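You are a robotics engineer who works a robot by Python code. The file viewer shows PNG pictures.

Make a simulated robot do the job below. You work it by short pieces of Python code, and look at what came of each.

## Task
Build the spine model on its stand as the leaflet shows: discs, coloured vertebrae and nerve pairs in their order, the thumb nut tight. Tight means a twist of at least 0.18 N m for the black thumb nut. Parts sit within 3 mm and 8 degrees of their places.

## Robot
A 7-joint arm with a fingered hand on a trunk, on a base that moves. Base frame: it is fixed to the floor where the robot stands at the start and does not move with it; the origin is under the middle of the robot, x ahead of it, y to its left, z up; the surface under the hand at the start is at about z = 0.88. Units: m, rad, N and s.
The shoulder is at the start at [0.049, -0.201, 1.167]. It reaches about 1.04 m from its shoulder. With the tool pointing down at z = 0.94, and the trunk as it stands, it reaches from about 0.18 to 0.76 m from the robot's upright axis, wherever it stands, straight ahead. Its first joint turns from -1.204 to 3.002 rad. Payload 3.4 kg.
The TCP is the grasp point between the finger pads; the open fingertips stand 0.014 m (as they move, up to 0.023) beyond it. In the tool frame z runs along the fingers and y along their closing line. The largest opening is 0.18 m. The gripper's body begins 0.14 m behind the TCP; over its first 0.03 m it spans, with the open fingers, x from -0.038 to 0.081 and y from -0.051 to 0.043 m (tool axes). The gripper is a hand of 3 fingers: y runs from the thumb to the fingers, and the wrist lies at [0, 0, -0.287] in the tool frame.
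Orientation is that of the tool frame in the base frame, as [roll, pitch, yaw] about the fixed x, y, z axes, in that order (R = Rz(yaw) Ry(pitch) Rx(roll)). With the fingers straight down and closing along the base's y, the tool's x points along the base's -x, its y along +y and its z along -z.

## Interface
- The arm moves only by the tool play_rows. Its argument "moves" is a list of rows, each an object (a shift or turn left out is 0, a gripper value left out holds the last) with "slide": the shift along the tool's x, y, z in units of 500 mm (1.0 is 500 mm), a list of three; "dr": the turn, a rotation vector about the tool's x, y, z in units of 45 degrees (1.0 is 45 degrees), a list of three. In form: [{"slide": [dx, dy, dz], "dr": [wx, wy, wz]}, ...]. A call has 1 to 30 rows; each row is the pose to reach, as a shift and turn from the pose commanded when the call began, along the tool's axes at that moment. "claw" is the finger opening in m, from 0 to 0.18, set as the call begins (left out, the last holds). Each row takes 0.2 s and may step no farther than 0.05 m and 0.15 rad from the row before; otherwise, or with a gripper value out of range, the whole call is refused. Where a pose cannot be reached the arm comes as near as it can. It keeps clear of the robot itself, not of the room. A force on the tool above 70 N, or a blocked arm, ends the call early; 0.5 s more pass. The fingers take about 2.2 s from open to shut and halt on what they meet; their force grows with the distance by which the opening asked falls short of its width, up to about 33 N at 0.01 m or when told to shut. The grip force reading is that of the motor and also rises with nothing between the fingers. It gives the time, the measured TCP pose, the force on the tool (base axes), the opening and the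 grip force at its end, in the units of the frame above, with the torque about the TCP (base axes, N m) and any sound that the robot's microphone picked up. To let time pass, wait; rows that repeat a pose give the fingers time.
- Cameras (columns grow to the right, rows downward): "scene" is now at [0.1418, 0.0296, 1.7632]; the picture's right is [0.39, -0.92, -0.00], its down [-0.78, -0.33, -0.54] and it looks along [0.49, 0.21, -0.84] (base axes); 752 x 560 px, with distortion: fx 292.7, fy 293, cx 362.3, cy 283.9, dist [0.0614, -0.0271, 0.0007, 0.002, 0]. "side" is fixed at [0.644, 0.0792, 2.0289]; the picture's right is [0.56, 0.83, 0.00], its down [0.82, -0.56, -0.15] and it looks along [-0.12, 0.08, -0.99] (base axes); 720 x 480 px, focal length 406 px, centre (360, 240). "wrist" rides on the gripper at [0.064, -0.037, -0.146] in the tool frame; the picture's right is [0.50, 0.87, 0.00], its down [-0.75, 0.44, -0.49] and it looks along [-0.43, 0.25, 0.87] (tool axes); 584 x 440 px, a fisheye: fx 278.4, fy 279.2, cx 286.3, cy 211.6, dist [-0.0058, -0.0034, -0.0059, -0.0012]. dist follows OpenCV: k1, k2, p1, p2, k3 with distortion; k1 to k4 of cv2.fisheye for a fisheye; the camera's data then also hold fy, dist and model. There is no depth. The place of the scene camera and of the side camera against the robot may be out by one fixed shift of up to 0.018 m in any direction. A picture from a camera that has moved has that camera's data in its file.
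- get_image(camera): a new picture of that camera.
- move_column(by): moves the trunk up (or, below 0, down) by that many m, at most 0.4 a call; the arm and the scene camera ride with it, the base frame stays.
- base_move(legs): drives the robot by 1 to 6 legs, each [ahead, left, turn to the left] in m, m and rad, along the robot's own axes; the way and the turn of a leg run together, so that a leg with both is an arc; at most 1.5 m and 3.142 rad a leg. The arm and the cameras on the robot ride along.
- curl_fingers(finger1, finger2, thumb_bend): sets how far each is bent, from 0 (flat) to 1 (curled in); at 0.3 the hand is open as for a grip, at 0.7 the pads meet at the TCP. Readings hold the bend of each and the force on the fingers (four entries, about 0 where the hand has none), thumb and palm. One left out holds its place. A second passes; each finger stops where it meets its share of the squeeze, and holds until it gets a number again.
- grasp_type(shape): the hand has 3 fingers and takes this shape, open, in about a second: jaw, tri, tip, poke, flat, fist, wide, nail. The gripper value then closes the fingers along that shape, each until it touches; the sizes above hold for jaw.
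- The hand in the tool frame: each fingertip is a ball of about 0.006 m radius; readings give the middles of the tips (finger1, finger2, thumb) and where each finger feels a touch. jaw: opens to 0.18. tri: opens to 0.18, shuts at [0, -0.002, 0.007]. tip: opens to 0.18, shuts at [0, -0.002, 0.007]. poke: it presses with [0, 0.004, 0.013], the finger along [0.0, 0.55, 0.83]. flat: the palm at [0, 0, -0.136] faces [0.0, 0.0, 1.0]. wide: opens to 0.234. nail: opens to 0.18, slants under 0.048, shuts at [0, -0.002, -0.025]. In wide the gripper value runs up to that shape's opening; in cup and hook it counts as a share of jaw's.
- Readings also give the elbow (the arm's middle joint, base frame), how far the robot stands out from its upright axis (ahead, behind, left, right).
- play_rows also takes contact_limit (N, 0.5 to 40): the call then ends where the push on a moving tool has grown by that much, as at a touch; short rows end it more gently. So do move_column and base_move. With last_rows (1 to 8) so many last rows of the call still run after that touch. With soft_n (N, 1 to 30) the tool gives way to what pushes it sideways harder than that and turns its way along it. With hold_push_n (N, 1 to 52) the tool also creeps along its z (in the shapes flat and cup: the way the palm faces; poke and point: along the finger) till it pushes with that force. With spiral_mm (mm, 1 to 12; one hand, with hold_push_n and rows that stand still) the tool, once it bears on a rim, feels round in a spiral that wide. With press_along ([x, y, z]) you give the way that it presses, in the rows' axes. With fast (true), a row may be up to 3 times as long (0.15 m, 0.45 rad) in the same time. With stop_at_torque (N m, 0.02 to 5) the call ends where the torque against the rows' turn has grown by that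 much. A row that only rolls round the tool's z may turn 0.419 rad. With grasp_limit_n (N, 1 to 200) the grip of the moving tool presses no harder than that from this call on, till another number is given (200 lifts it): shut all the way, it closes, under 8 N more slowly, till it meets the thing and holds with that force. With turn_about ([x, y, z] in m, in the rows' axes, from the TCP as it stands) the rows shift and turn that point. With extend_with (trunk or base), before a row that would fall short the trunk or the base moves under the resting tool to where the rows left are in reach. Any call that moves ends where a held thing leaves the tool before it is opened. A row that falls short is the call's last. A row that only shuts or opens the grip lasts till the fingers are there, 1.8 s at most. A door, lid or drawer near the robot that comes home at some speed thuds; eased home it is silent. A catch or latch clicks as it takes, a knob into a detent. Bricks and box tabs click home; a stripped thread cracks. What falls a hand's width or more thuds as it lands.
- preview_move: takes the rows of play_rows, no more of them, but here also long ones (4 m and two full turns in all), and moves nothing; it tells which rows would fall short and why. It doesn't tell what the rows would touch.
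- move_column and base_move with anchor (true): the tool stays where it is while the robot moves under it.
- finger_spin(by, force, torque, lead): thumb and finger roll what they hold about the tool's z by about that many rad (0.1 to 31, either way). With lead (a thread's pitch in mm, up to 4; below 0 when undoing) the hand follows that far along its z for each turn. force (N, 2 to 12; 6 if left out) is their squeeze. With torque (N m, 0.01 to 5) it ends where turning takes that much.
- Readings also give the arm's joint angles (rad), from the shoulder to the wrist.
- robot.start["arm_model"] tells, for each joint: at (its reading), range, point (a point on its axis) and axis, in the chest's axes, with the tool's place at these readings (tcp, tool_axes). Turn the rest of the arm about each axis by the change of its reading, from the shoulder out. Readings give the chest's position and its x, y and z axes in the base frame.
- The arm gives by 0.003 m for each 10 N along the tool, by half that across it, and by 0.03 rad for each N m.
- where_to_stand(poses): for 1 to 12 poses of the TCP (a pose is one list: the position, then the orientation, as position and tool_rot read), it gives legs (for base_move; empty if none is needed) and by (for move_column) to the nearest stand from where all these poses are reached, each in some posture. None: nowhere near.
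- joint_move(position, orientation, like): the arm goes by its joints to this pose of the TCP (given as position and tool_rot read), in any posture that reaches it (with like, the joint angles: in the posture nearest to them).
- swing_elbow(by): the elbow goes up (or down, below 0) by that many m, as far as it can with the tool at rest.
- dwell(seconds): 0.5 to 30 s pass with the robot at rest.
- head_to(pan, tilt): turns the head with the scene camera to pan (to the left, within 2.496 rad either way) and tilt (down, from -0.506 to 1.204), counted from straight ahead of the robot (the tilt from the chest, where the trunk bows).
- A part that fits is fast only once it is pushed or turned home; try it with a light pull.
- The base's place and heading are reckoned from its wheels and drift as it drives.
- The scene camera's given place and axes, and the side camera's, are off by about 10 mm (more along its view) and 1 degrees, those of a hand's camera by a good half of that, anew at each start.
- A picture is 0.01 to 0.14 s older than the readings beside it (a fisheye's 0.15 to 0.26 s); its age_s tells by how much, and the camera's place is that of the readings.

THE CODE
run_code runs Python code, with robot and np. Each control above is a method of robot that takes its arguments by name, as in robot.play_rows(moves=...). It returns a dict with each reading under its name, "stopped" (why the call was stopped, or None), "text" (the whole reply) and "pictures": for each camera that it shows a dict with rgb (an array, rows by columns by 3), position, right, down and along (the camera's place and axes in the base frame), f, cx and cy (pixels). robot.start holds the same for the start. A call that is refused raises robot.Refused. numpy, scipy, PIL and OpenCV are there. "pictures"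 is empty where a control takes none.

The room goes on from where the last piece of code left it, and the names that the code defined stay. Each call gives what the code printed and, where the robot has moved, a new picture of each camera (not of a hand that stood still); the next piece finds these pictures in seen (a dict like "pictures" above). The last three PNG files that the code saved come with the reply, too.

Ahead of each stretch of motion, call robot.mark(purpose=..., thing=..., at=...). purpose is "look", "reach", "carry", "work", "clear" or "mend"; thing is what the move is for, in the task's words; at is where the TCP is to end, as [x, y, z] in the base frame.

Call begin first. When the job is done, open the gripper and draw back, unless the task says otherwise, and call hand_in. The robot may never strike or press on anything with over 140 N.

Request:
begin()

```text
The code runs in /workdir/runs/start0.
time_s: 0.0
position: [0.524, 0.0197, 1.2151]
tool_rot: [3.141, 0.0, -3.141]
ft_force: [0.7, 0.5, 0.3]
wrist_torque: [0.02, -0.01, 0.02]
finger_gap: 0.1797
finger_force: 0.1
shape: jaw
bend: [0.3, 0.3, 0.3]
finger forces: [0.0, 0.0, 0.1, 0.0, 0.1, 0.1]
fingertips: [[0.0826, 0.0488, 0.0064], [-0.0824, 0.0486, 0.0069], [-0.0001, -0.0958, 0.0073]]
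joint angles: [2.115, 0.278, -1.23, 1.543, 2.032, -2.009, -0.126]
elbow: [0.3838, -0.2787, 1.3392]
trunk travel left (down, up): [-0.275, 0.267]
robot x, y, heading: [-0.0024, -0.0009, 0.001]
stands out: [0.616, 0.264, 0.247, 0.358]
chest position: [0.0329, -0.0025, 1.1681]
chest axes: [[0.995, 0.0002, -0.0994], [0.0, 1.0, 0.0024], [0.0994, -0.0024, 0.995]]
head pan, tilt: [0.398, 1.002]
at 0 s; pictures: scene, wrist, side
```

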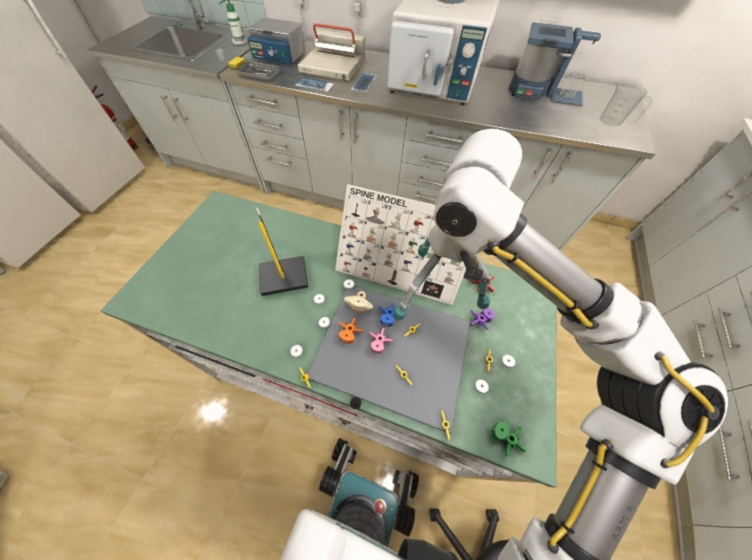

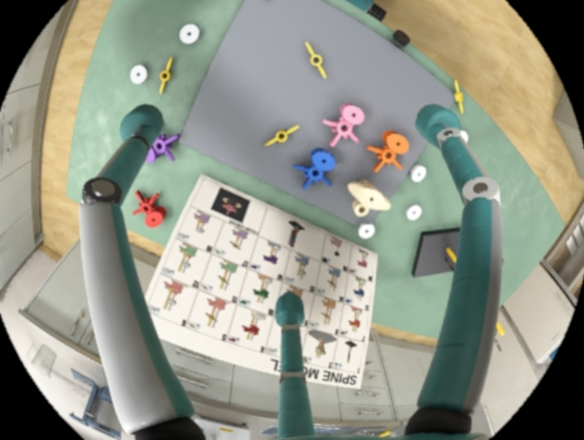

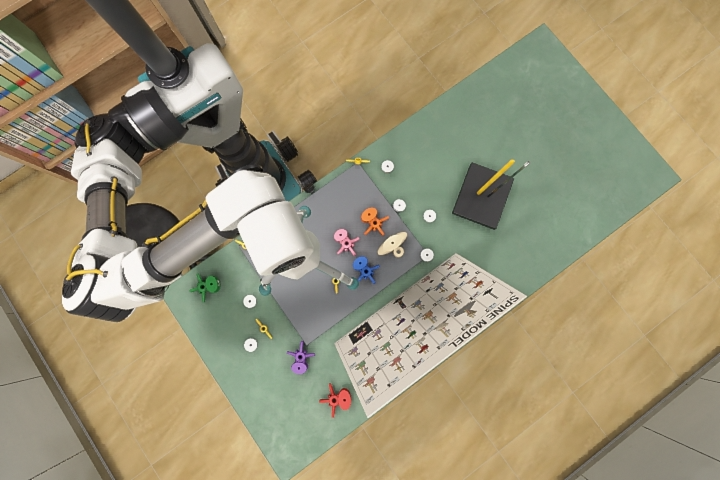

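```python
import numpy as np, cv2, os
from PIL import Image
st=robot.start
print(st.keys())
for k,p in st['pictures'].items():
    print(k,{kk:(vv if kk!='rgb' else vv.shape) for kk,vv in p.items()})
print(st['arm_model'])
def crop(p,x0,y0,x1,y1,s,name,rot=0):
    im=p['rgb'] if isinstance(p,dict) else p
    c=im[y0:y1,x0:x1]
    c=cv2.resize(c,None,fx=s,fy=s,interpolation=cv2.INTER_CUBIC)
    if rot: c=np.rot90(c,rot)
    Image.fromarray(np.ascontiguousarray(c)).save(name)
P0=st['pictures']
crop(P0['scene'],320,175,480,315,7,'a.png')
crop(P0['wrist'],135,165,395,400,5,'b.png',2)
crop(P0['side'],325,245,535,425,6,'c.png',2)
```

```text
dict_keys(['stopped', 'text', 'time_s', 'position', 'tool_rot', 'ft_force', 'wrist_torque', 'finger_gap', 'finger_force', 'shape', 'bend', 'finger forces', 'fingertips', 'joint angles', 'elbow', 'trunk travel left (down, up)', 'robot x, y, heading', 'stands out', 'chest position', 'chest axes', 'head pan, tilt', 'pictures', 'arm_model'])
scene {'position': array([0.1418, 0.0296, 1.7632]), 'right': array([ 0.3881, -0.9216, -0.0037]), 'down': array([-0.7786, -0.3258, -0.5363]), 'along': array([ 0.4931,  0.211 , -0.844 ]), 'f': 292.7, 'cx': 362.3, 'cy': 283.9, 'fy': 293.0, 'dist': array([ 0.0614, -0.0271,  0.0007,  0.002 ,  0.    ]), 'model': 'radial', 'age_s': 0.015, 'rgb': (560, 752, 3)}
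wrist {'position': array([ 0.4597, -0.0176,  1.3616]), 'right': array([-5.001e-01,  8.660e-01,  7.000e-04]), 'down': array([0.7546, 0.4354, 0.4908]), 'along': array([ 0.4247,  0.246 , -0.8712]), 'f': 278.4, 'cx': 286.3, 'cy': 211.6, 'fy': 279.2, 'dist': array([-0.0058, -0.0034, -0.0059, -0.0012]), 'model': 'fisheye', 'age_s': 0.222, 'rgb': (440, 584, 3)}
side {'position': array([0.644 , 0.0792, 2.0289]), 'right': array([0.5616, 0.8274, 0.    ]), 'down': array([ 0.8185, -0.5556, -0.146 ]), 'along': array([-0.1208,  0.082 , -0.9893]), 'f': 406.5, 'cx': 360.0, 'cy': 240.0, 'age_s': 0.034, 'rgb': (480, 720, 3)}
{'at': [2.11447, 0.27821, -1.23081, 1.54339, 2.03174, -2.00957, -0.12619], 'range': [[-1.15192, 2.96706], [-0.40143, 2.56563], [-2.56563, 2.56563], [0.03491, 2.51327], [-2.86234, 2.86234], [-2.00713, 2.00713], [-3.00197, 3.00197]], 'point': [[0.0157, -0.1232, 0.0006], [0.0156, -0.1981, 0.0008], [0.1104, -0.2297, 0.0586], [0.3331, -0.2743, 0.207], [0.3674, -0.1816, 0.2717], [0.4498, 0.0274, 0.3825], [0.4554, 0.0272, 0.3278]], 'axis': [[-0.0002, -1.0, 0.0024], [0.5205, -0.0022, -0.8539], [0.821, -0.2736, 0.5011], [-0.5689, -0.3187, 0.7581], [0.0701, 0.8997, 0.4309], [0.9869, -0.1254, 0.1012], [0.1015, -0.0037, -0.9948]], 'slides': [False, False, False, False, False, False, False], 'tcp': [0.479, 0.0263, 0.0968], 'tool_axes': [[-0.9948, -0.0006, -0.1015], [-0.0002, 1.0, -0.0037], [0.1015, -0.0037, -0.9948]]}
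at 0 s; pictures: a.png, b.png, c.png
```

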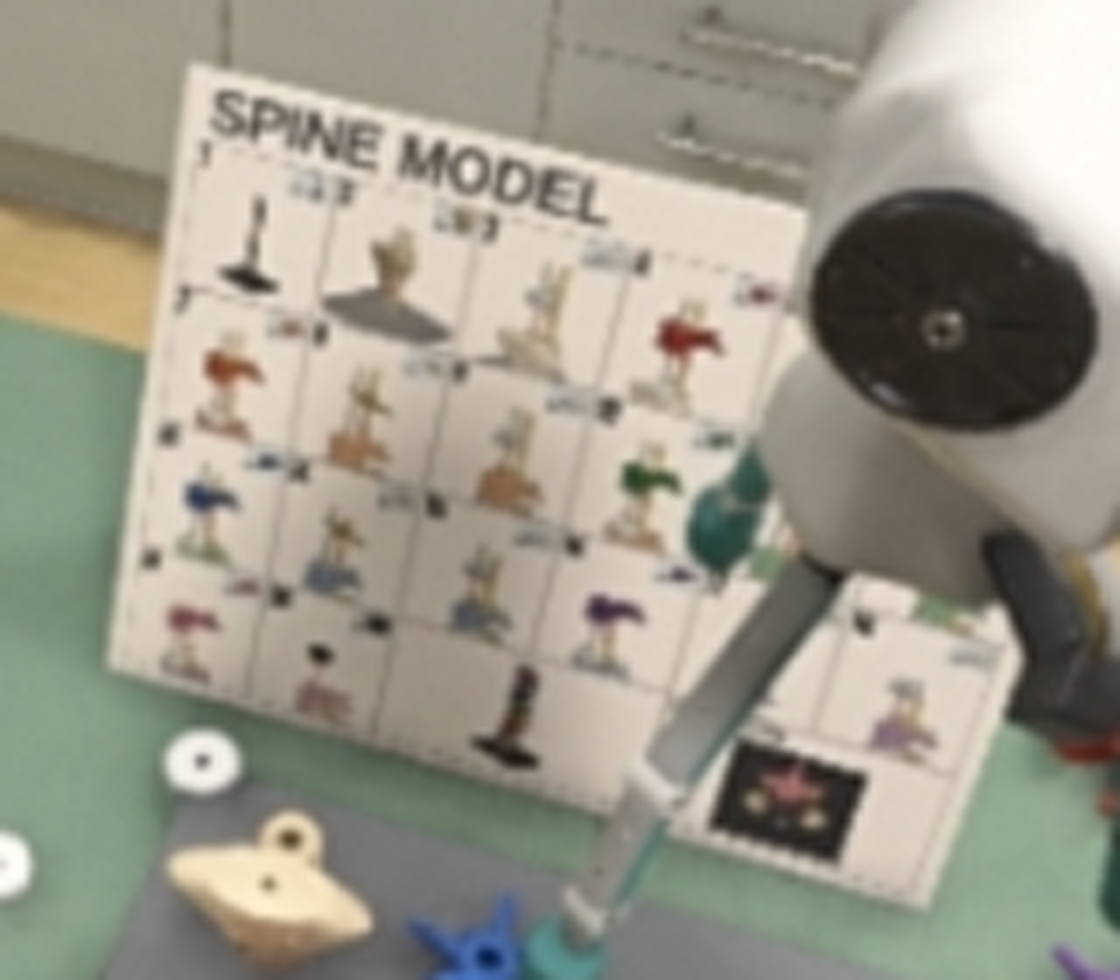

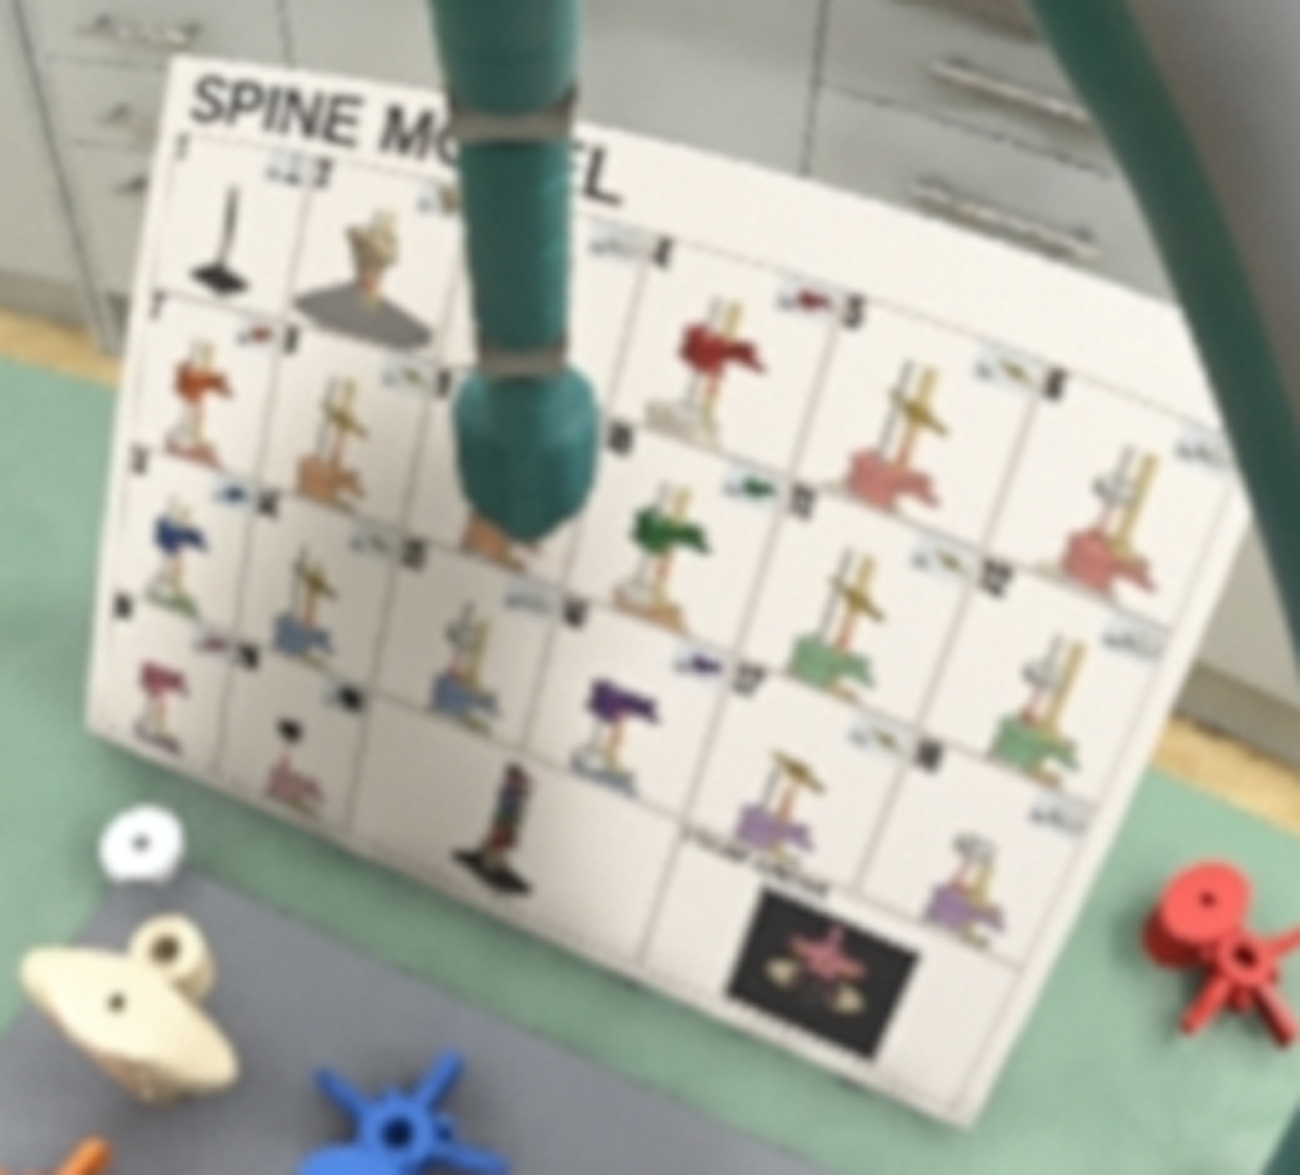

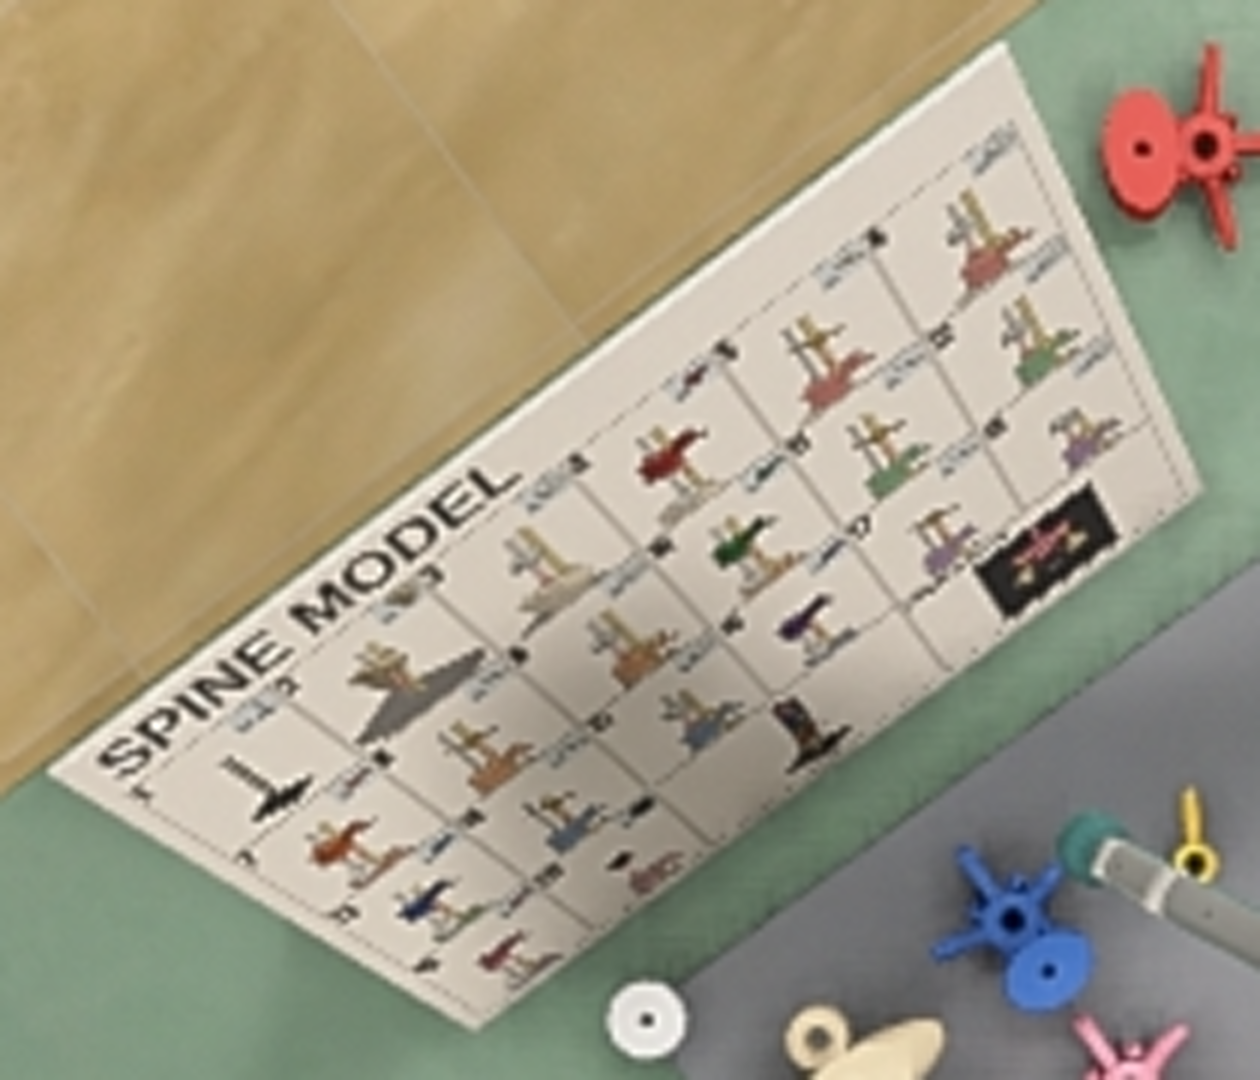

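```python
crop(P0['scene'],240,195,400,415,6,'a.png')
crop(P0['wrist'],100,0,490,290,3.5,'b.png',2)
crop(P0['side'],320,140,550,300,6,'c.png',0)
```

```text
at 0 s; pictures: a.png, b.png, c.png
```

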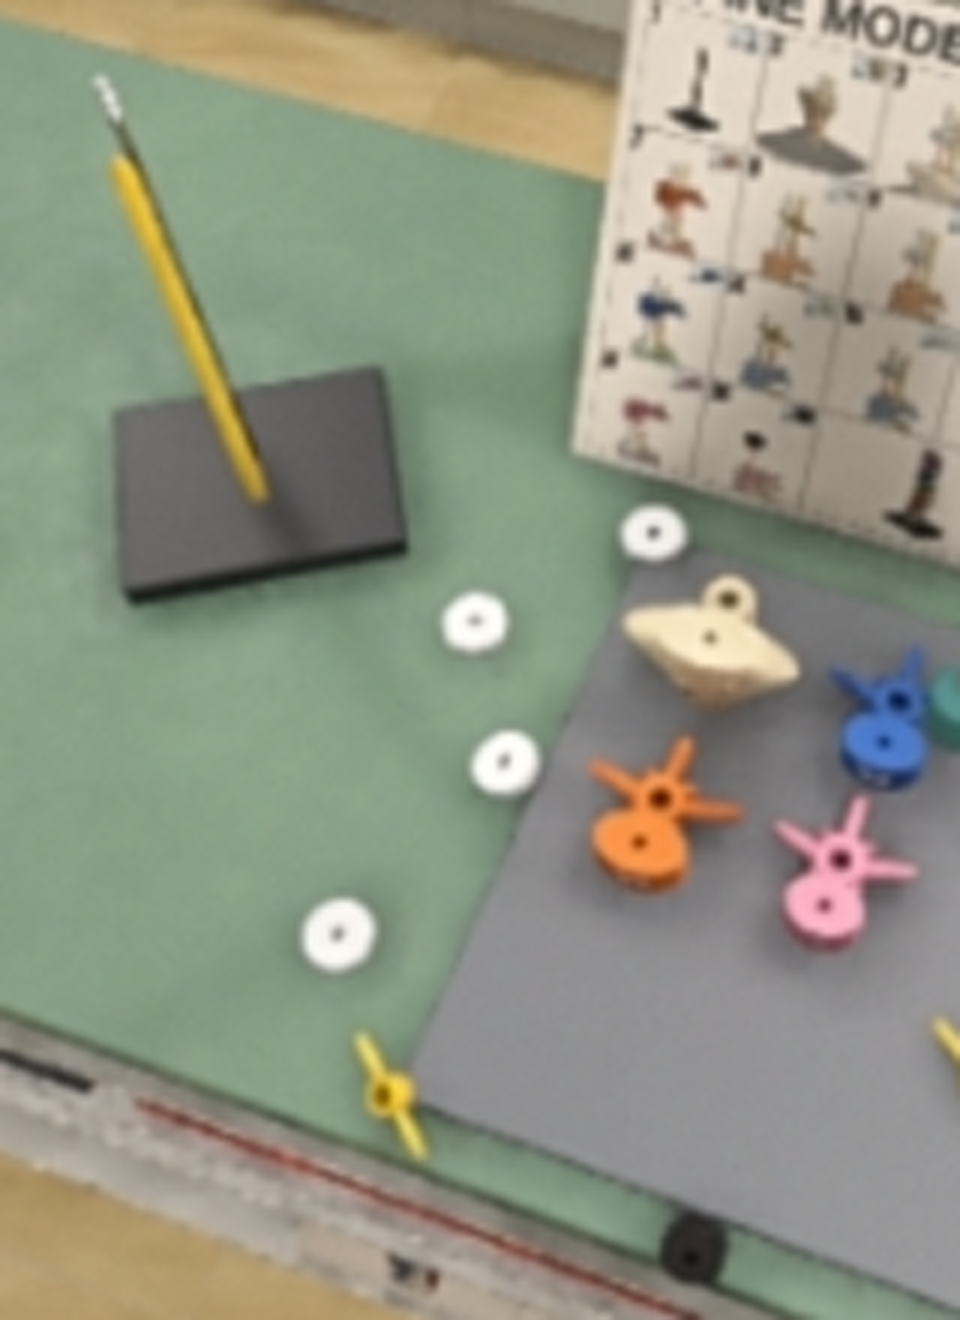

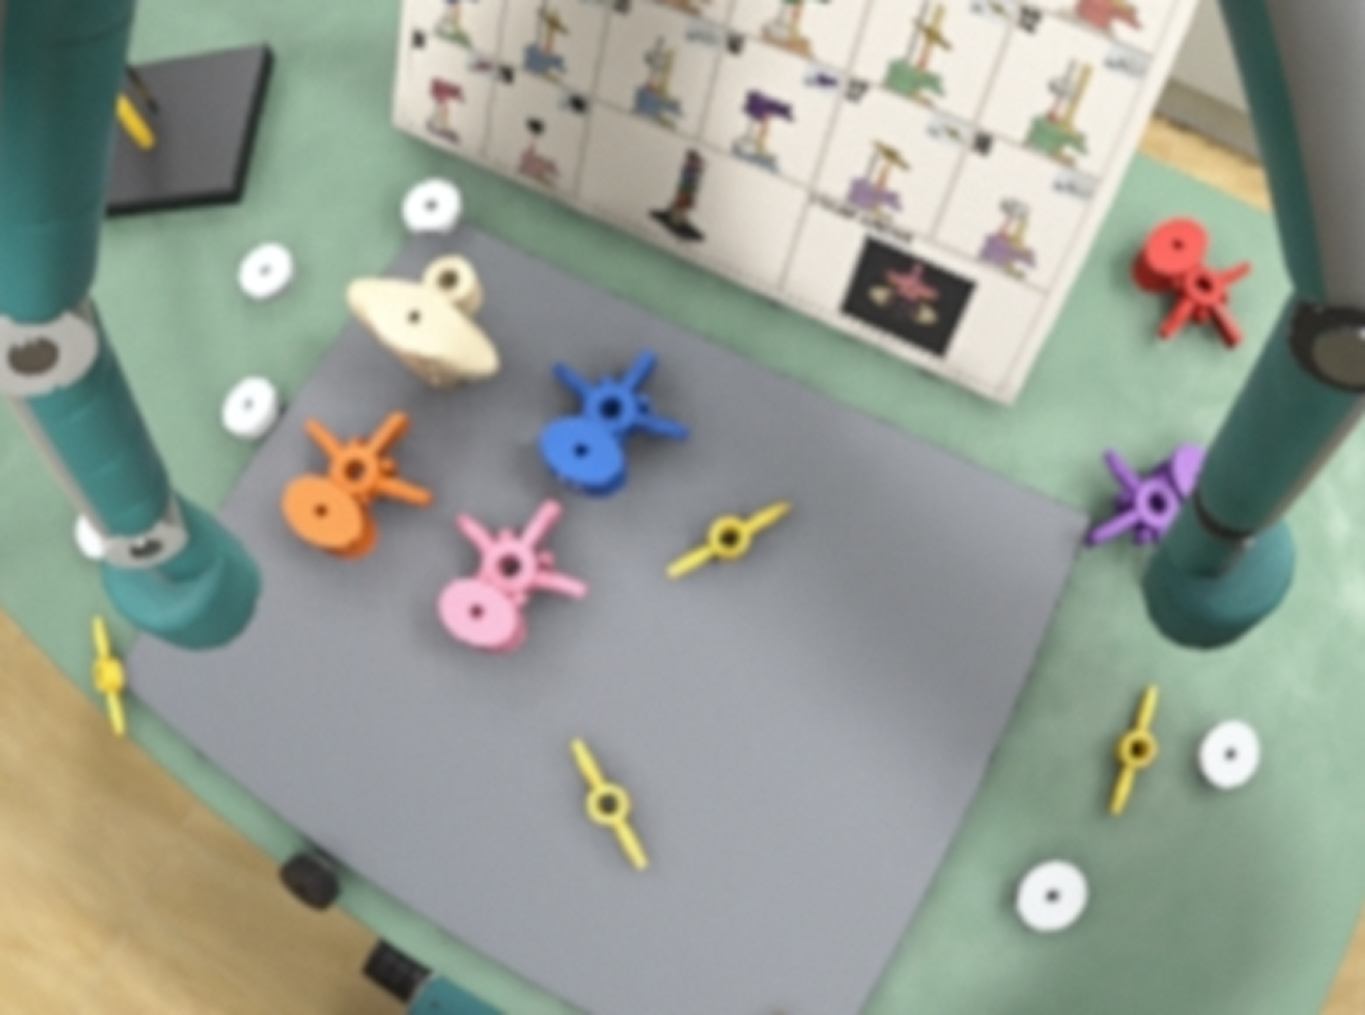

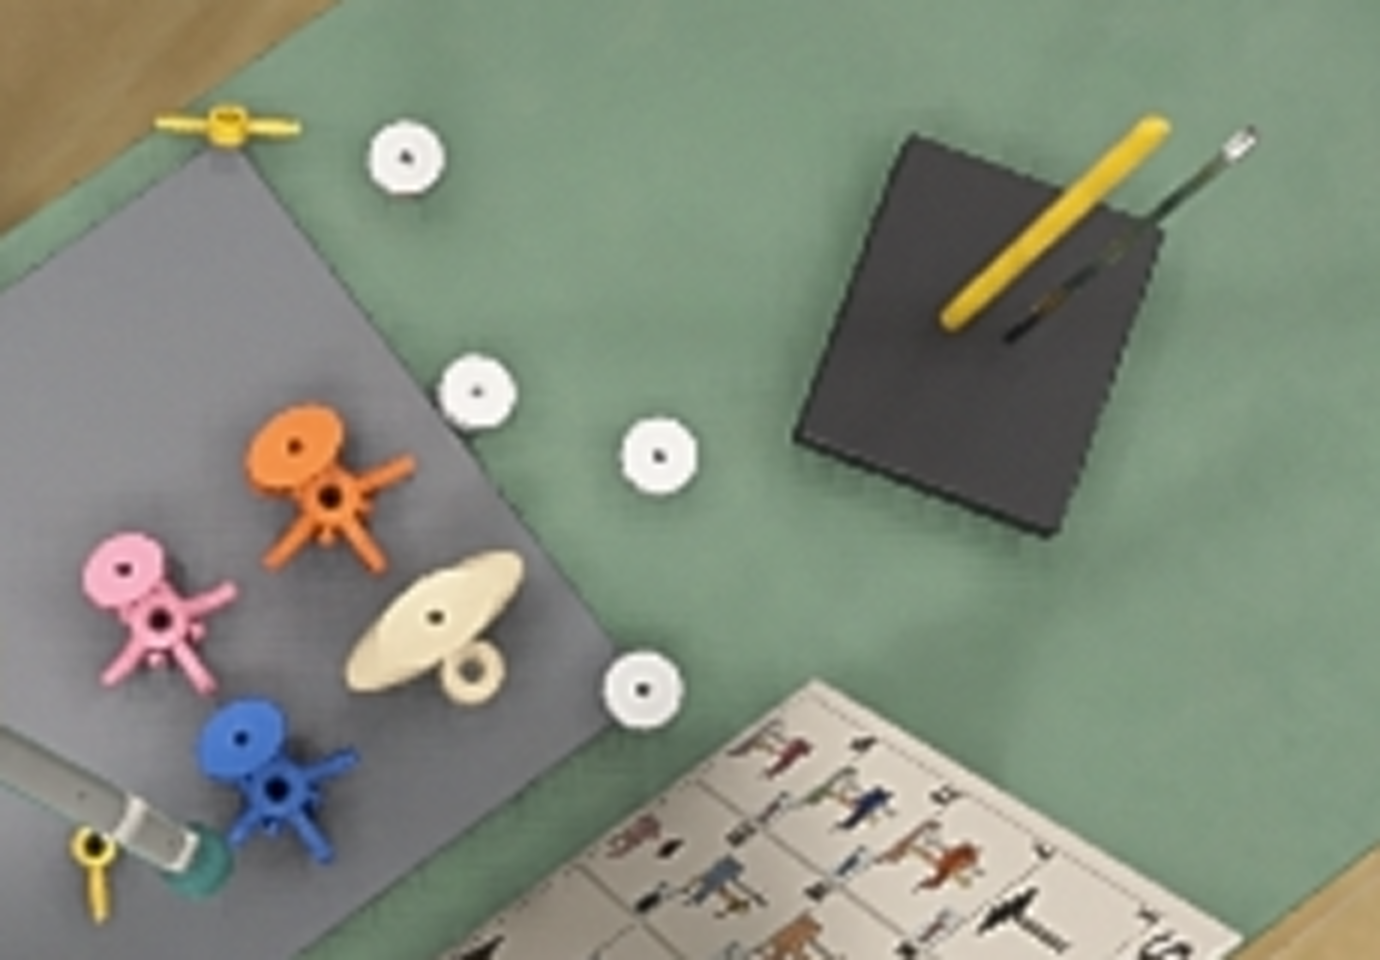

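```python
lib = r'''
import numpy as np, cv2
from PIL import Image
from scipy.spatial.transform import Rotation as Rot
from scipy.optimize import least_squares
def camR(p):
    M=np.array([p['right'],p['down'],p['along']],float).T
    U,_,Vt=np.linalg.svd(M); return U@Vt
def proj(p,X):
    X=np.atleast_2d(np.array(X,float)); c=(X-p['position'])@camR(p)
    fx=p['f'];fy=p.get('fy',fx)
    if p.get('model')=='fisheye':
        r=np.hypot(c[:,0],c[:,1]); th=np.arctan2(r,c[:,2]); k=p['dist']
        td=th*(1+k[0]*th**2+k[1]*th**4+k[2]*th**6+k[3]*th**8)
        s=td/np.maximum(r,1e-12); x=c[:,0]*s;y=c[:,1]*s
    else:
        x=c[:,0]/c[:,2];y=c[:,1]/c[:,2]
        if 'dist' in p and p['dist'] is not None:
            k1,k2,p1,p2,k3=p['dist']; r2=x*x+y*y; f=1+k1*r2+k2*r2**2+k3*r2**3
            x,y=x*f+2*p1*x*y+p2*(r2+2*x*x),y*f+p1*(r2+2*y*y)+2*p2*x*y
    return np.stack([fx*x+p['cx'],fy*y+p['cy']],1)
def ray(p,uv):
    uv=np.atleast_2d(np.array(uv,float)); fx=p['f'];fy=p.get('fy',fx)
    x=(uv[:,0]-p['cx'])/fx;y=(uv[:,1]-p['cy'])/fy
    if p.get('model')=='fisheye':
        td=np.hypot(x,y); th=td.copy(); k=p['dist']
        for i in range(12): th=td/(1+k[0]*th**2+k[1]*th**4+k[2]*th**6+k[3]*th**8)
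        s=np.sin(th)/np.maximum(td,1e-12); d=np.stack([x*s,y*s,np.cos(th)],1)
    else:
        if 'dist' in p and p['dist'] is not None:
            k1,k2,p1,p2,k3=p['dist']; x0,y0=x.copy(),y.copy()
            for i in range(20):
                r2=x*x+y*y; f=1+k1*r2+k2*r2**2+k3*r2**3
                x,y=(x0-2*p1*x*y-p2*(r2+2*x*x))/f,(y0-p1*(r2+2*y*y)-2*p2*x*y)/f
        d=np.stack([x,y,np.ones_like(x)],1); d/=np.linalg.norm(d,axis=1)[:,None]
    return d@camR(p).T
def onz(p,uv,z):
    d=ray(p,uv); t=(z-p['position'][2])/d[:,2]; r=p['position']+d*t[:,None]
    return r[0] if len(r)==1 else r
def tri(obs):
    A=np.zeros((3,3));b=np.zeros(3)
    for p,uv in obs:
        d=ray(p,uv)[0]; M=np.eye(3)-np.outer(d,d); A+=M;b+=M@p['position']
    X=np.linalg.solve(A,b)
    return X,[np.round(proj(p,X)[0]-uv,2) for p,uv in obs]
def crop(p,x0,y0,x1,y1,s,name=None,rot=0,pts=None,grid=0):
    im=p['rgb'] if isinstance(p,dict) else p
    x0,y0,x1,y1=[int(round(v)) for v in (x0,y0,x1,y1)]
    M=np.array([[1/s,0,x0+0.5/s-0.5],[0,1/s,y0+0.5/s-0.5]])
    c=cv2.warpAffine(np.ascontiguousarray(im),M,(int((x1-x0)*s),int((y1-y0)*s)),flags=cv2.INTER_CUBIC|cv2.WARP_INVERSE_MAP)
    if grid:
        for x in range((x0//grid+1)*grid,x1,grid):
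            X=int((x-x0+0.5)*s); cv2.line(c,(X,0),(X,8),(255,0,0),1); cv2.putText(c,str(x),(X-12,20),0,0.4,(255,0,0),1)
        for y in range((y0//grid+1)*grid,y1,grid):
            Y=int((y-y0+0.5)*s); cv2.line(c,(0,Y),(8,Y),(255,0,0),1); cv2.putText(c,str(y),(10,Y+4),0,0.4,(255,0,0),1)
    if pts is not None:
        for u,v in np.atleast_2d(pts):
            if np.isfinite(u) and abs(u)<5000 and abs(v)<5000: cv2.circle(c,(int(round((u-x0+0.5)*s-0.5)),int(round((v-y0+0.5)*s-0.5))),1,(255,0,255),-1)
    if rot: c=np.ascontiguousarray(np.rot90(c,rot))
    if name: Image.fromarray(c).save(name)
    return c
'''
open('lib.py','w').write(lib); exec(lib)
np.set_printoptions(precision=4,suppress=True,linewidth=160)
def sc(x,y): return (240+(x+.5)/6-.5,195+(y+.5)/6-.5)
def sd(x,y): return (320+(x+.5)/6-.5,140+(y+.5)/6-.5)
def wr(x,y): return (100+(1364-x+.5)/3.5-.5,(1014-y+.5)/3.5-.5)
F={
'dA':(sc(653,532),wr(431,205),sd(643,689)),
'dB':(sc(475,621),wr(265,270),sd(659,456)),
'dC':(sc(504,762),wr(248,404),sd(477,391)),
'dD':(sc(338,934),None,sd(406,157)),
'sac_r':(sc(710,637),wr(414,316),sd(436,617)),
'sac_c':(sc(729,598),wr(448,278),sd(472,670)),
'or_r':(sc(639,842),wr(321,511),sd(295,446)),
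'or_c':(sc(660,797),wr(354,469),sd(329,496)),
'pk_r':(sc(824,905),wr(476,611),sd(124,569)),
'pk_c':(sc(841,859),wr(510,566),sd(160,621)),
'bl_r':(sc(884,742),wr(581,450),sd(241,738)),
'bl_c':(sc(898,700),wr(611,408),sd(277,790)),
'rodtip':(sc(100,78),None,sd(1250,133)),
'cordtip':(sc(120,163),None,sd(1158,124)),
'cordbase':(sc(258,495),wr(146,143),sd(950,323)),
'rodbase':(None,wr(156,110),sd(1010,338)),
'c1':(sc(381,367),wr(268,45),sd(1056,530)),
'c2':(sc(406,540),wr(240,190),sd(796,432)),
'c3':(sc(126,590),None,sd(912,135)),
'c4':(sc(113,412),None,sd(1164,232)),
'nE':(sc(389,1093),wr(110,677),sd(228,126)),
}
for k,v in F.items():
    obs=[(P0[c],np.array(u)) for c,u in zip(['scene','wrist','side'],v) if u is not None]
    print(k,*tri(obs))
crop(P0['scene'],390,260,550,470,5,'a.png',grid=20)
crop(P0['side'],180,220,370,430,5,'b.png',grid=20)
```

```text
dA [0.6503 0.3042 0.8647] [array([-0.5 , -0.31]), array([ 3.25, -0.93]), array([-0.8,  3. ])]
dB [0.5604 0.3823 0.8492] [array([-0.77, -0.43]), array([ 2.21, -1.21]), array([-0.47,  2.59])]
dC [0.4837 0.3254 0.8516] [array([-1.3 , -0.62]), array([ 2.02, -1.49]), array([-0.7,  2.8])]
dD [0.3599 0.366  0.8453] [array([-2.11, -0.54]), array([-1.53,  1.77])]
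sac_r [0.5695 0.2331 0.9187] [array([-1.2 , -0.59]), array([ 3.21, -1.31]), array([-1.22,  3.26])]
sac_c [0.5986 0.2334 0.9147] [array([-1.  , -0.52]), array([ 3.33, -1.13]), array([-1.21,  3.19])]
or_r [0.4597 0.2303 0.8758] [array([-1.82, -0.54]), array([ 2.17, -1.05]), array([-1.29,  3.1 ])]
or_c [0.4891 0.2305 0.8734] [array([-1.57, -0.51]), array([ 2.54, -1.13]), array([-1.2 ,  3.17])]
pk_r [0.4637 0.1263 0.8805] [array([-2.19, -0.68]), array([ 2.8 , -0.82]), array([-2.03,  3.45])]
pk_c [0.4933 0.127  0.8746] [array([-1.91, -0.55]), array([ 3.09, -0.6 ]), array([-2.01,  3.41])]
bl_r [0.5623 0.1271 0.8861] [array([-1.44, -0.62]), array([ 3.74, -0.8 ]), array([-1.97,  3.46])]
bl_c [0.5915 0.1281 0.8819] [array([-1.09, -0.44]), array([ 3.88, -0.48]), array([-1.86,  3.29])]
rodtip [0.6028 0.5496 1.1779] [array([0.18, 0.06]), array([ 0.14, -0.19])]
cordtip [0.58   0.5362 1.1503] [array([-0.59, -0.2 ]), array([-0.46,  0.62])]
cordbase [0.5856 0.5413 0.8589] [array([ 0.01, -0.5 ]), array([ 1.48, -1.35]), array([0.24, 1.38])]
rodbase [0.6104 0.5586 0.862 ] [array([ 2.17, -0.89]), array([0.29, 2.17])]
c1 [0.7005 0.5185 0.8604] [array([-0.02, -0.18]), array([ 2.81, -1.05]), array([-0.03,  2.73])]
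c2 [0.5921 0.4429 0.8557] [array([-0.2 , -0.29]), array([ 3.76, -1.71]), array([0.06, 3.55])]
c3 [0.4947 0.5819 0.8572] [array([-1.07, -0.28]), array([-0.79,  1.04])]
c4 [0.6041 0.6595 0.8568] [array([-0.06, -0.02]), array([-0.05,  0.07])]
nE [0.2968 0.3007 0.8418] [array([-2.34, -0.45]), array([ 0.6 , -0.25]), array([-1.43,  2.38])]
at 0 s; pictures: a.png, b.png
```

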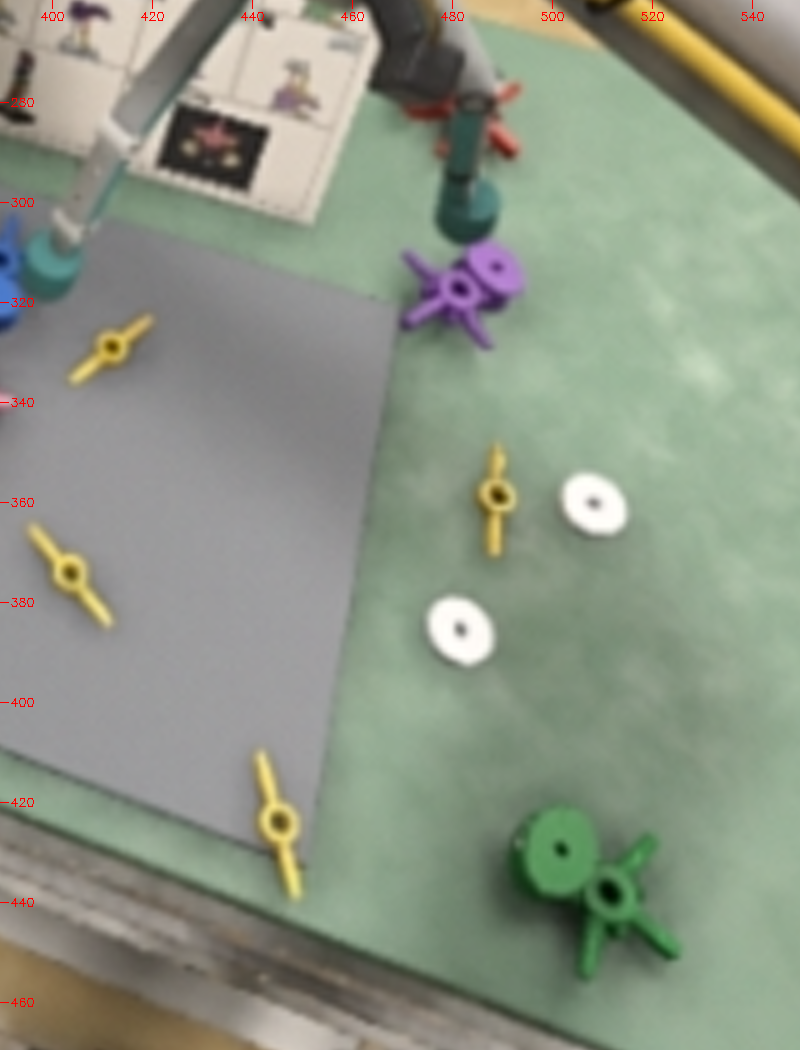

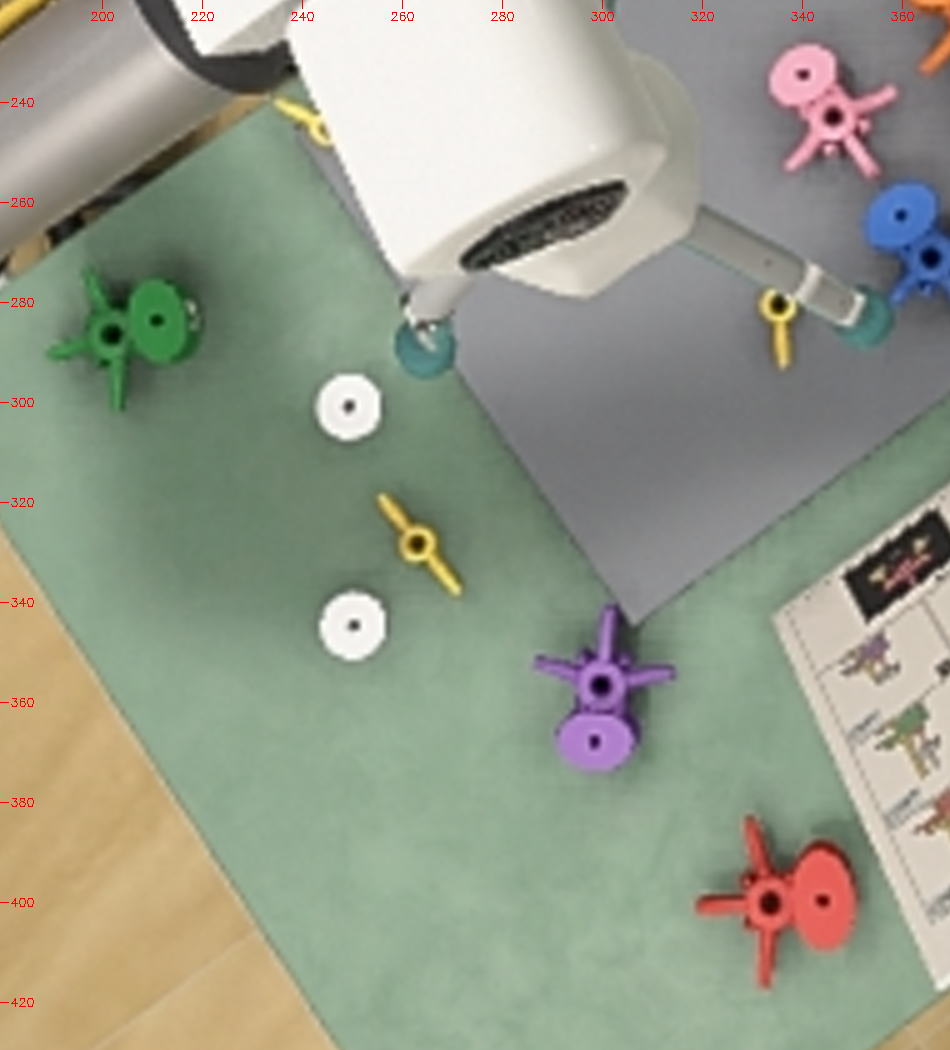

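```python
def darkc(p,uv,r=2.2,it=4):
    g=p['rgb'].astype(float).max(2); u,v=uv
    for i in range(it):
        xs=np.arange(int(u-r-1),int(u+r+3)); ys=np.arange(int(v-r-1),int(v+r+3))
        X,Y=np.meshgrid(xs,ys); G=g[Y,X]; d=np.hypot(X-u,Y-v)
        m=np.clip(r+0.5-d,0,1); hi=np.percentile(G[m>0],75)
        w=np.clip(hi-G,0,None)**1.5*m
        u,v=(w*X).sum()/w.sum(),(w*Y).sum()/w.sum()
    return np.array([u,v])
def sc2(x,y): return (390+(x+.5)/5-.5,260+(y+.5)/5-.5)
def sd2(x,y): return (180+(x+.5)/5-.5,220+(y+.5)/5-.5)
F.update({
'dE':(sc2(461,629),wr(1052,896),sd2(349,406)),
'dF':(sc2(594,503),wr(1230,753),sd2(354,625)),
'pu_r':(sc2(497,267),None,sd2(595,742)),
'pu_c':(sc2(459,289),wr(1156,502),sd2(601,685)),
'rd_r':(None,wr(1178,244),sd2(823,901)),
'rd_c':(None,wr(1204,284),sd2(770,903)),
'gr_r':(sc2(561,849),None,sd2(157,321)),
'gr_c':(sc2(609,892),None,sd2(112,334)),
'nA':(sc2(112,346),wr(730,537),sd2(778,304)),
'nB':(sc2(71,572),wr(608,803),None),
'nC':(sc2(497,495),wr(1137,748),sd2(417,543)),
'm1':(sc2(400,303),wr(1090,515),sd2(635,626)),
'l1':(sc2(314,224),wr(1012,405),sd2(773,617)),
'l2':(sc(573,452),wr(393,124),sd(815,678)),
})
cams=['scene','wrist','side']
OB={}
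for k,v in F.items():
    OB[k]={}
    for c,u in zip(cams,v):
        if u is None: continue
        u=np.array(u,float)
        if k[0]=='d' or k[-2:] in('_r','_c') or k in('nA','nB','nC'):
            u2=darkc(P0[c],u,2.0 if (k[0]=='d' or k[-2:]=='_r') else 2.6)
            if np.linalg.norm(u2-u)<0.8: u=u2
        OB[k][c]=u
def adj(p,x):
    q=dict(p); R=Rot.from_rotvec(x[3:6]).as_matrix()@camR(p)
    q['position']=p['position']+x[:3]; q['right'],q['down'],q['along']=R.T; return q
names=list(OB)
X0=np.array([tri([(P0[c],u) for c,u in OB[k].items()])[0] for k in names])
def res(x):
    C={c:adj(P0[c],x[6*i:6*i+6]) for i,c in enumerate(cams)}
    X=dict(zip(names,x[18:].reshape(-1,3))); r=[]
    for k in names:
        s=0.25 if (k[0]=='d' or k[-2:] in('_r','_c')) else 0.6
        for c,u in OB[k].items(): r+=list((proj(C[c],X[k])[0]-u)/s)
    for i,(a,b) in enumerate([(0.012,0.013),(0.004,0.007),(0.012,0.013)]):
        r+=list(x[6*i:6*i+3]/a)+list(x[6*i+3:6*i+6]/b)
    dz=[X['d'+c][2] for c in 'ABCDEF']; r+=list((dz-np.mean(dz))/0.001)
    cz=[X['c'+c][2] for c in '1234']+[X['cordbase'][2]]; r+=list((cz-np.mean(cz))/0.002)
    r+=list((X['rodtip']-X['rodbase'])[:2]/0.002)+list((X['cordtip']-X['cordbase'])[:2]/0.002)
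    for n in ['sac','or','pk','bl','pu','rd','gr']: r.append((np.linalg.norm((X[n+'_r']-X[n+'_c'])[:2])-0.03)/0.002)
    return np.array(r)
s=least_squares(res,np.r_[np.zeros(18),X0.ravel()],loss='soft_l1')
print(s.cost,s.x[:18].reshape(3,6))
X=dict(zip(names,s.x[18:].reshape(-1,3)))
C0={c:adj(P0[c],s.x[6*i:6*i+6]) for i,c in enumerate(cams)}
for k in names: print(k,X[k],[np.round(proj(C0[c],X[k])[0]-u,1) for c,u in OB[k].items()])
R0=Rot.from_euler('xyz',st['tool_rot']).as_matrix()
tips=np.array(st['position'])+np.array(st['fingertips'])@R0.T
crop(C0['scene'],380,220,520,330,7,'a.png',pts=proj(C0['scene'],tips))
crop(C0['side'],240,190,380,310,7,'b.png',pts=proj(C0['side'],tips))
crop(C0['wrist'],0,0,584,440,2,'c.png',pts=proj(C0['wrist'],tips))
```

```text
20.704023740565898 [[ 0.0065  0.0149 -0.0054 -0.0079  0.0031 -0.0156]
 [-0.0017 -0.001  -0.0005  0.005   0.005   0.0028]
 [ 0.011  -0.0002  0.0135 -0.0124  0.0048  0.0064]]
dA [0.6493 0.2982 0.8687] [array([-0.2,  0.2]), array([-0.1, -0.2]), array([0.4, 0.1])]
dB [0.5579 0.3707 0.8651] [array([0.1, 0. ]), array([0. , 0.4]), array([-0.3, -0.2])]
dC [0.483  0.3155 0.867 ] [array([0. , 0.1]), array([ 0. , -0.1]), array([0.2, 0.1])]
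dD [0.3633 0.3537 0.8661] [array([-0. , -0.2]), array([-0.2, -0.1])]
sac_r [0.5682 0.2268 0.9258] [array([ 0. , -0.1]), array([ 0.1, -0.1]), array([-0. ,  0.1])]
sac_c [0.5973 0.2277 0.919 ] [array([ 0.1, -0. ]), array([-0., -0.]), array([ 0.1, -0.1])]
or_r [0.4591 0.2224 0.8906] [array([ 0. , -0.1]), array([ 0. , -0.1]), array([ 0.1, -0. ])]
or_c [0.488  0.2233 0.8837] [array([-0.,  0.]), array([-0.,  0.]), array([-0., -0.])]
pk_r [0.4632 0.1209 0.8915] [array([-0.1, -0.1]), array([-0. , -0.1]), array([-0., -0.])]
pk_c [0.4922 0.1218 0.8824] [array([-0. ,  0.1]), array([0. , 0.1]), array([-0.1,  0.1])]
bl_r [0.5617 0.1226 0.8902] [array([-0.,  0.]), array([-0.,  0.]), array([-0. , -0.1])]
bl_c [0.5907 0.1233 0.8838] [array([0. , 0.2]), array([-0. ,  0.1]), array([ 0., -0.])]
rodtip [0.6066 0.5432 1.1776] [array([0.2, 0.2]), array([ 0.3, -0.1])]
cordtip [0.5832 0.5285 1.1525] [array([-0.4, -0.2]), array([-0.3,  0.3])]
cordbase [0.5833 0.5282 0.8711] [array([-0. ,  0.1]), array([-0.7, -0.1]), array([ 0.2, -0.7])]
rodbase [0.6068 0.544  0.8746] [array([0. , 0.1]), array([-0.3,  0. ])]
c1 [0.6972 0.5071 0.8703] [array([-0.3,  0.1]), array([0.2, 0.2]), array([-0.2,  0.4])]
c2 [0.5893 0.4307 0.8702] [array([0.2, 0. ]), array([ 1.7, -0.1]), array([0.1, 1. ])]
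c3 [0.4971 0.5668 0.8707] [array([-0.4,  0. ]), array([-0.1,  0.4])]
c4 [0.6054 0.642  0.8702] [array([ 0.3, -0.1]), array([ 0. , -0.3])]
nE [0.2999 0.2893 0.8637] [array([0.1, 0.5]), array([0.1, 0.4]), array([-0.1,  0.1])]
dE [ 0.4745 -0.2009  0.8665] [array([-0. , -0.1]), array([-0.1, -0.1]), array([ 0., -0.])]
dF [ 0.5805 -0.2628  0.8666] [array([ 0.1, -0. ]), array([0.1, 0. ]), array([-0., -0.])]
pu_r [ 0.709  -0.1796  0.8841] [array([0., 0.]), array([ 0., -0.])]
pu_c [ 0.6857 -0.1608  0.8822] [array([ 0.1, -0. ]), array([ 0., -0.]), array([ 0., -0.])]
rd_r [ 0.8488 -0.1211  0.8836] [array([0., 0.]), array([0., 0.])]
rd_c [ 0.8349 -0.1467  0.8781] [array([-0., -0.]), array([-0., -0.])]
gr_r [ 0.375  -0.2623  0.8852] [array([ 0., -0.]), array([ 0., -0.])]
gr_c [ 0.3661 -0.2903  0.8775] [array([-0.,  0.]), array([-0.,  0.])]
nA [0.5637 0.0364 0.8736] [array([0. , 0.2]), array([0.1, 0.2]), array([-0.1,  0.1])]
nB [0.416  0.0181 0.8732] [array([-0.1, -0.1]), array([-0.1, -0.1])]
nC [ 0.5622 -0.2087  0.8673] [array([-0.1,  0. ]), array([-0.2, -0.1]), array([ 0.1, -0. ])]
m1 [ 0.6693 -0.1309  0.8652] [array([0.1, 0.3]), array([0.1, 0.2]), array([-0.1, -0. ])]
l1 [ 0.7087 -0.0649  0.8625] [array([-0.3, -0. ]), array([0.1, 0.1]), array([-0.5,  0.3])]
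l2 [0.6909 0.3711 0.8597] [array([-0.2, -0.2]), array([ 0.1, -0.1]), array([-0.1,  0.2])]
at 0 s; pictures: a.png, b.png, c.png
```

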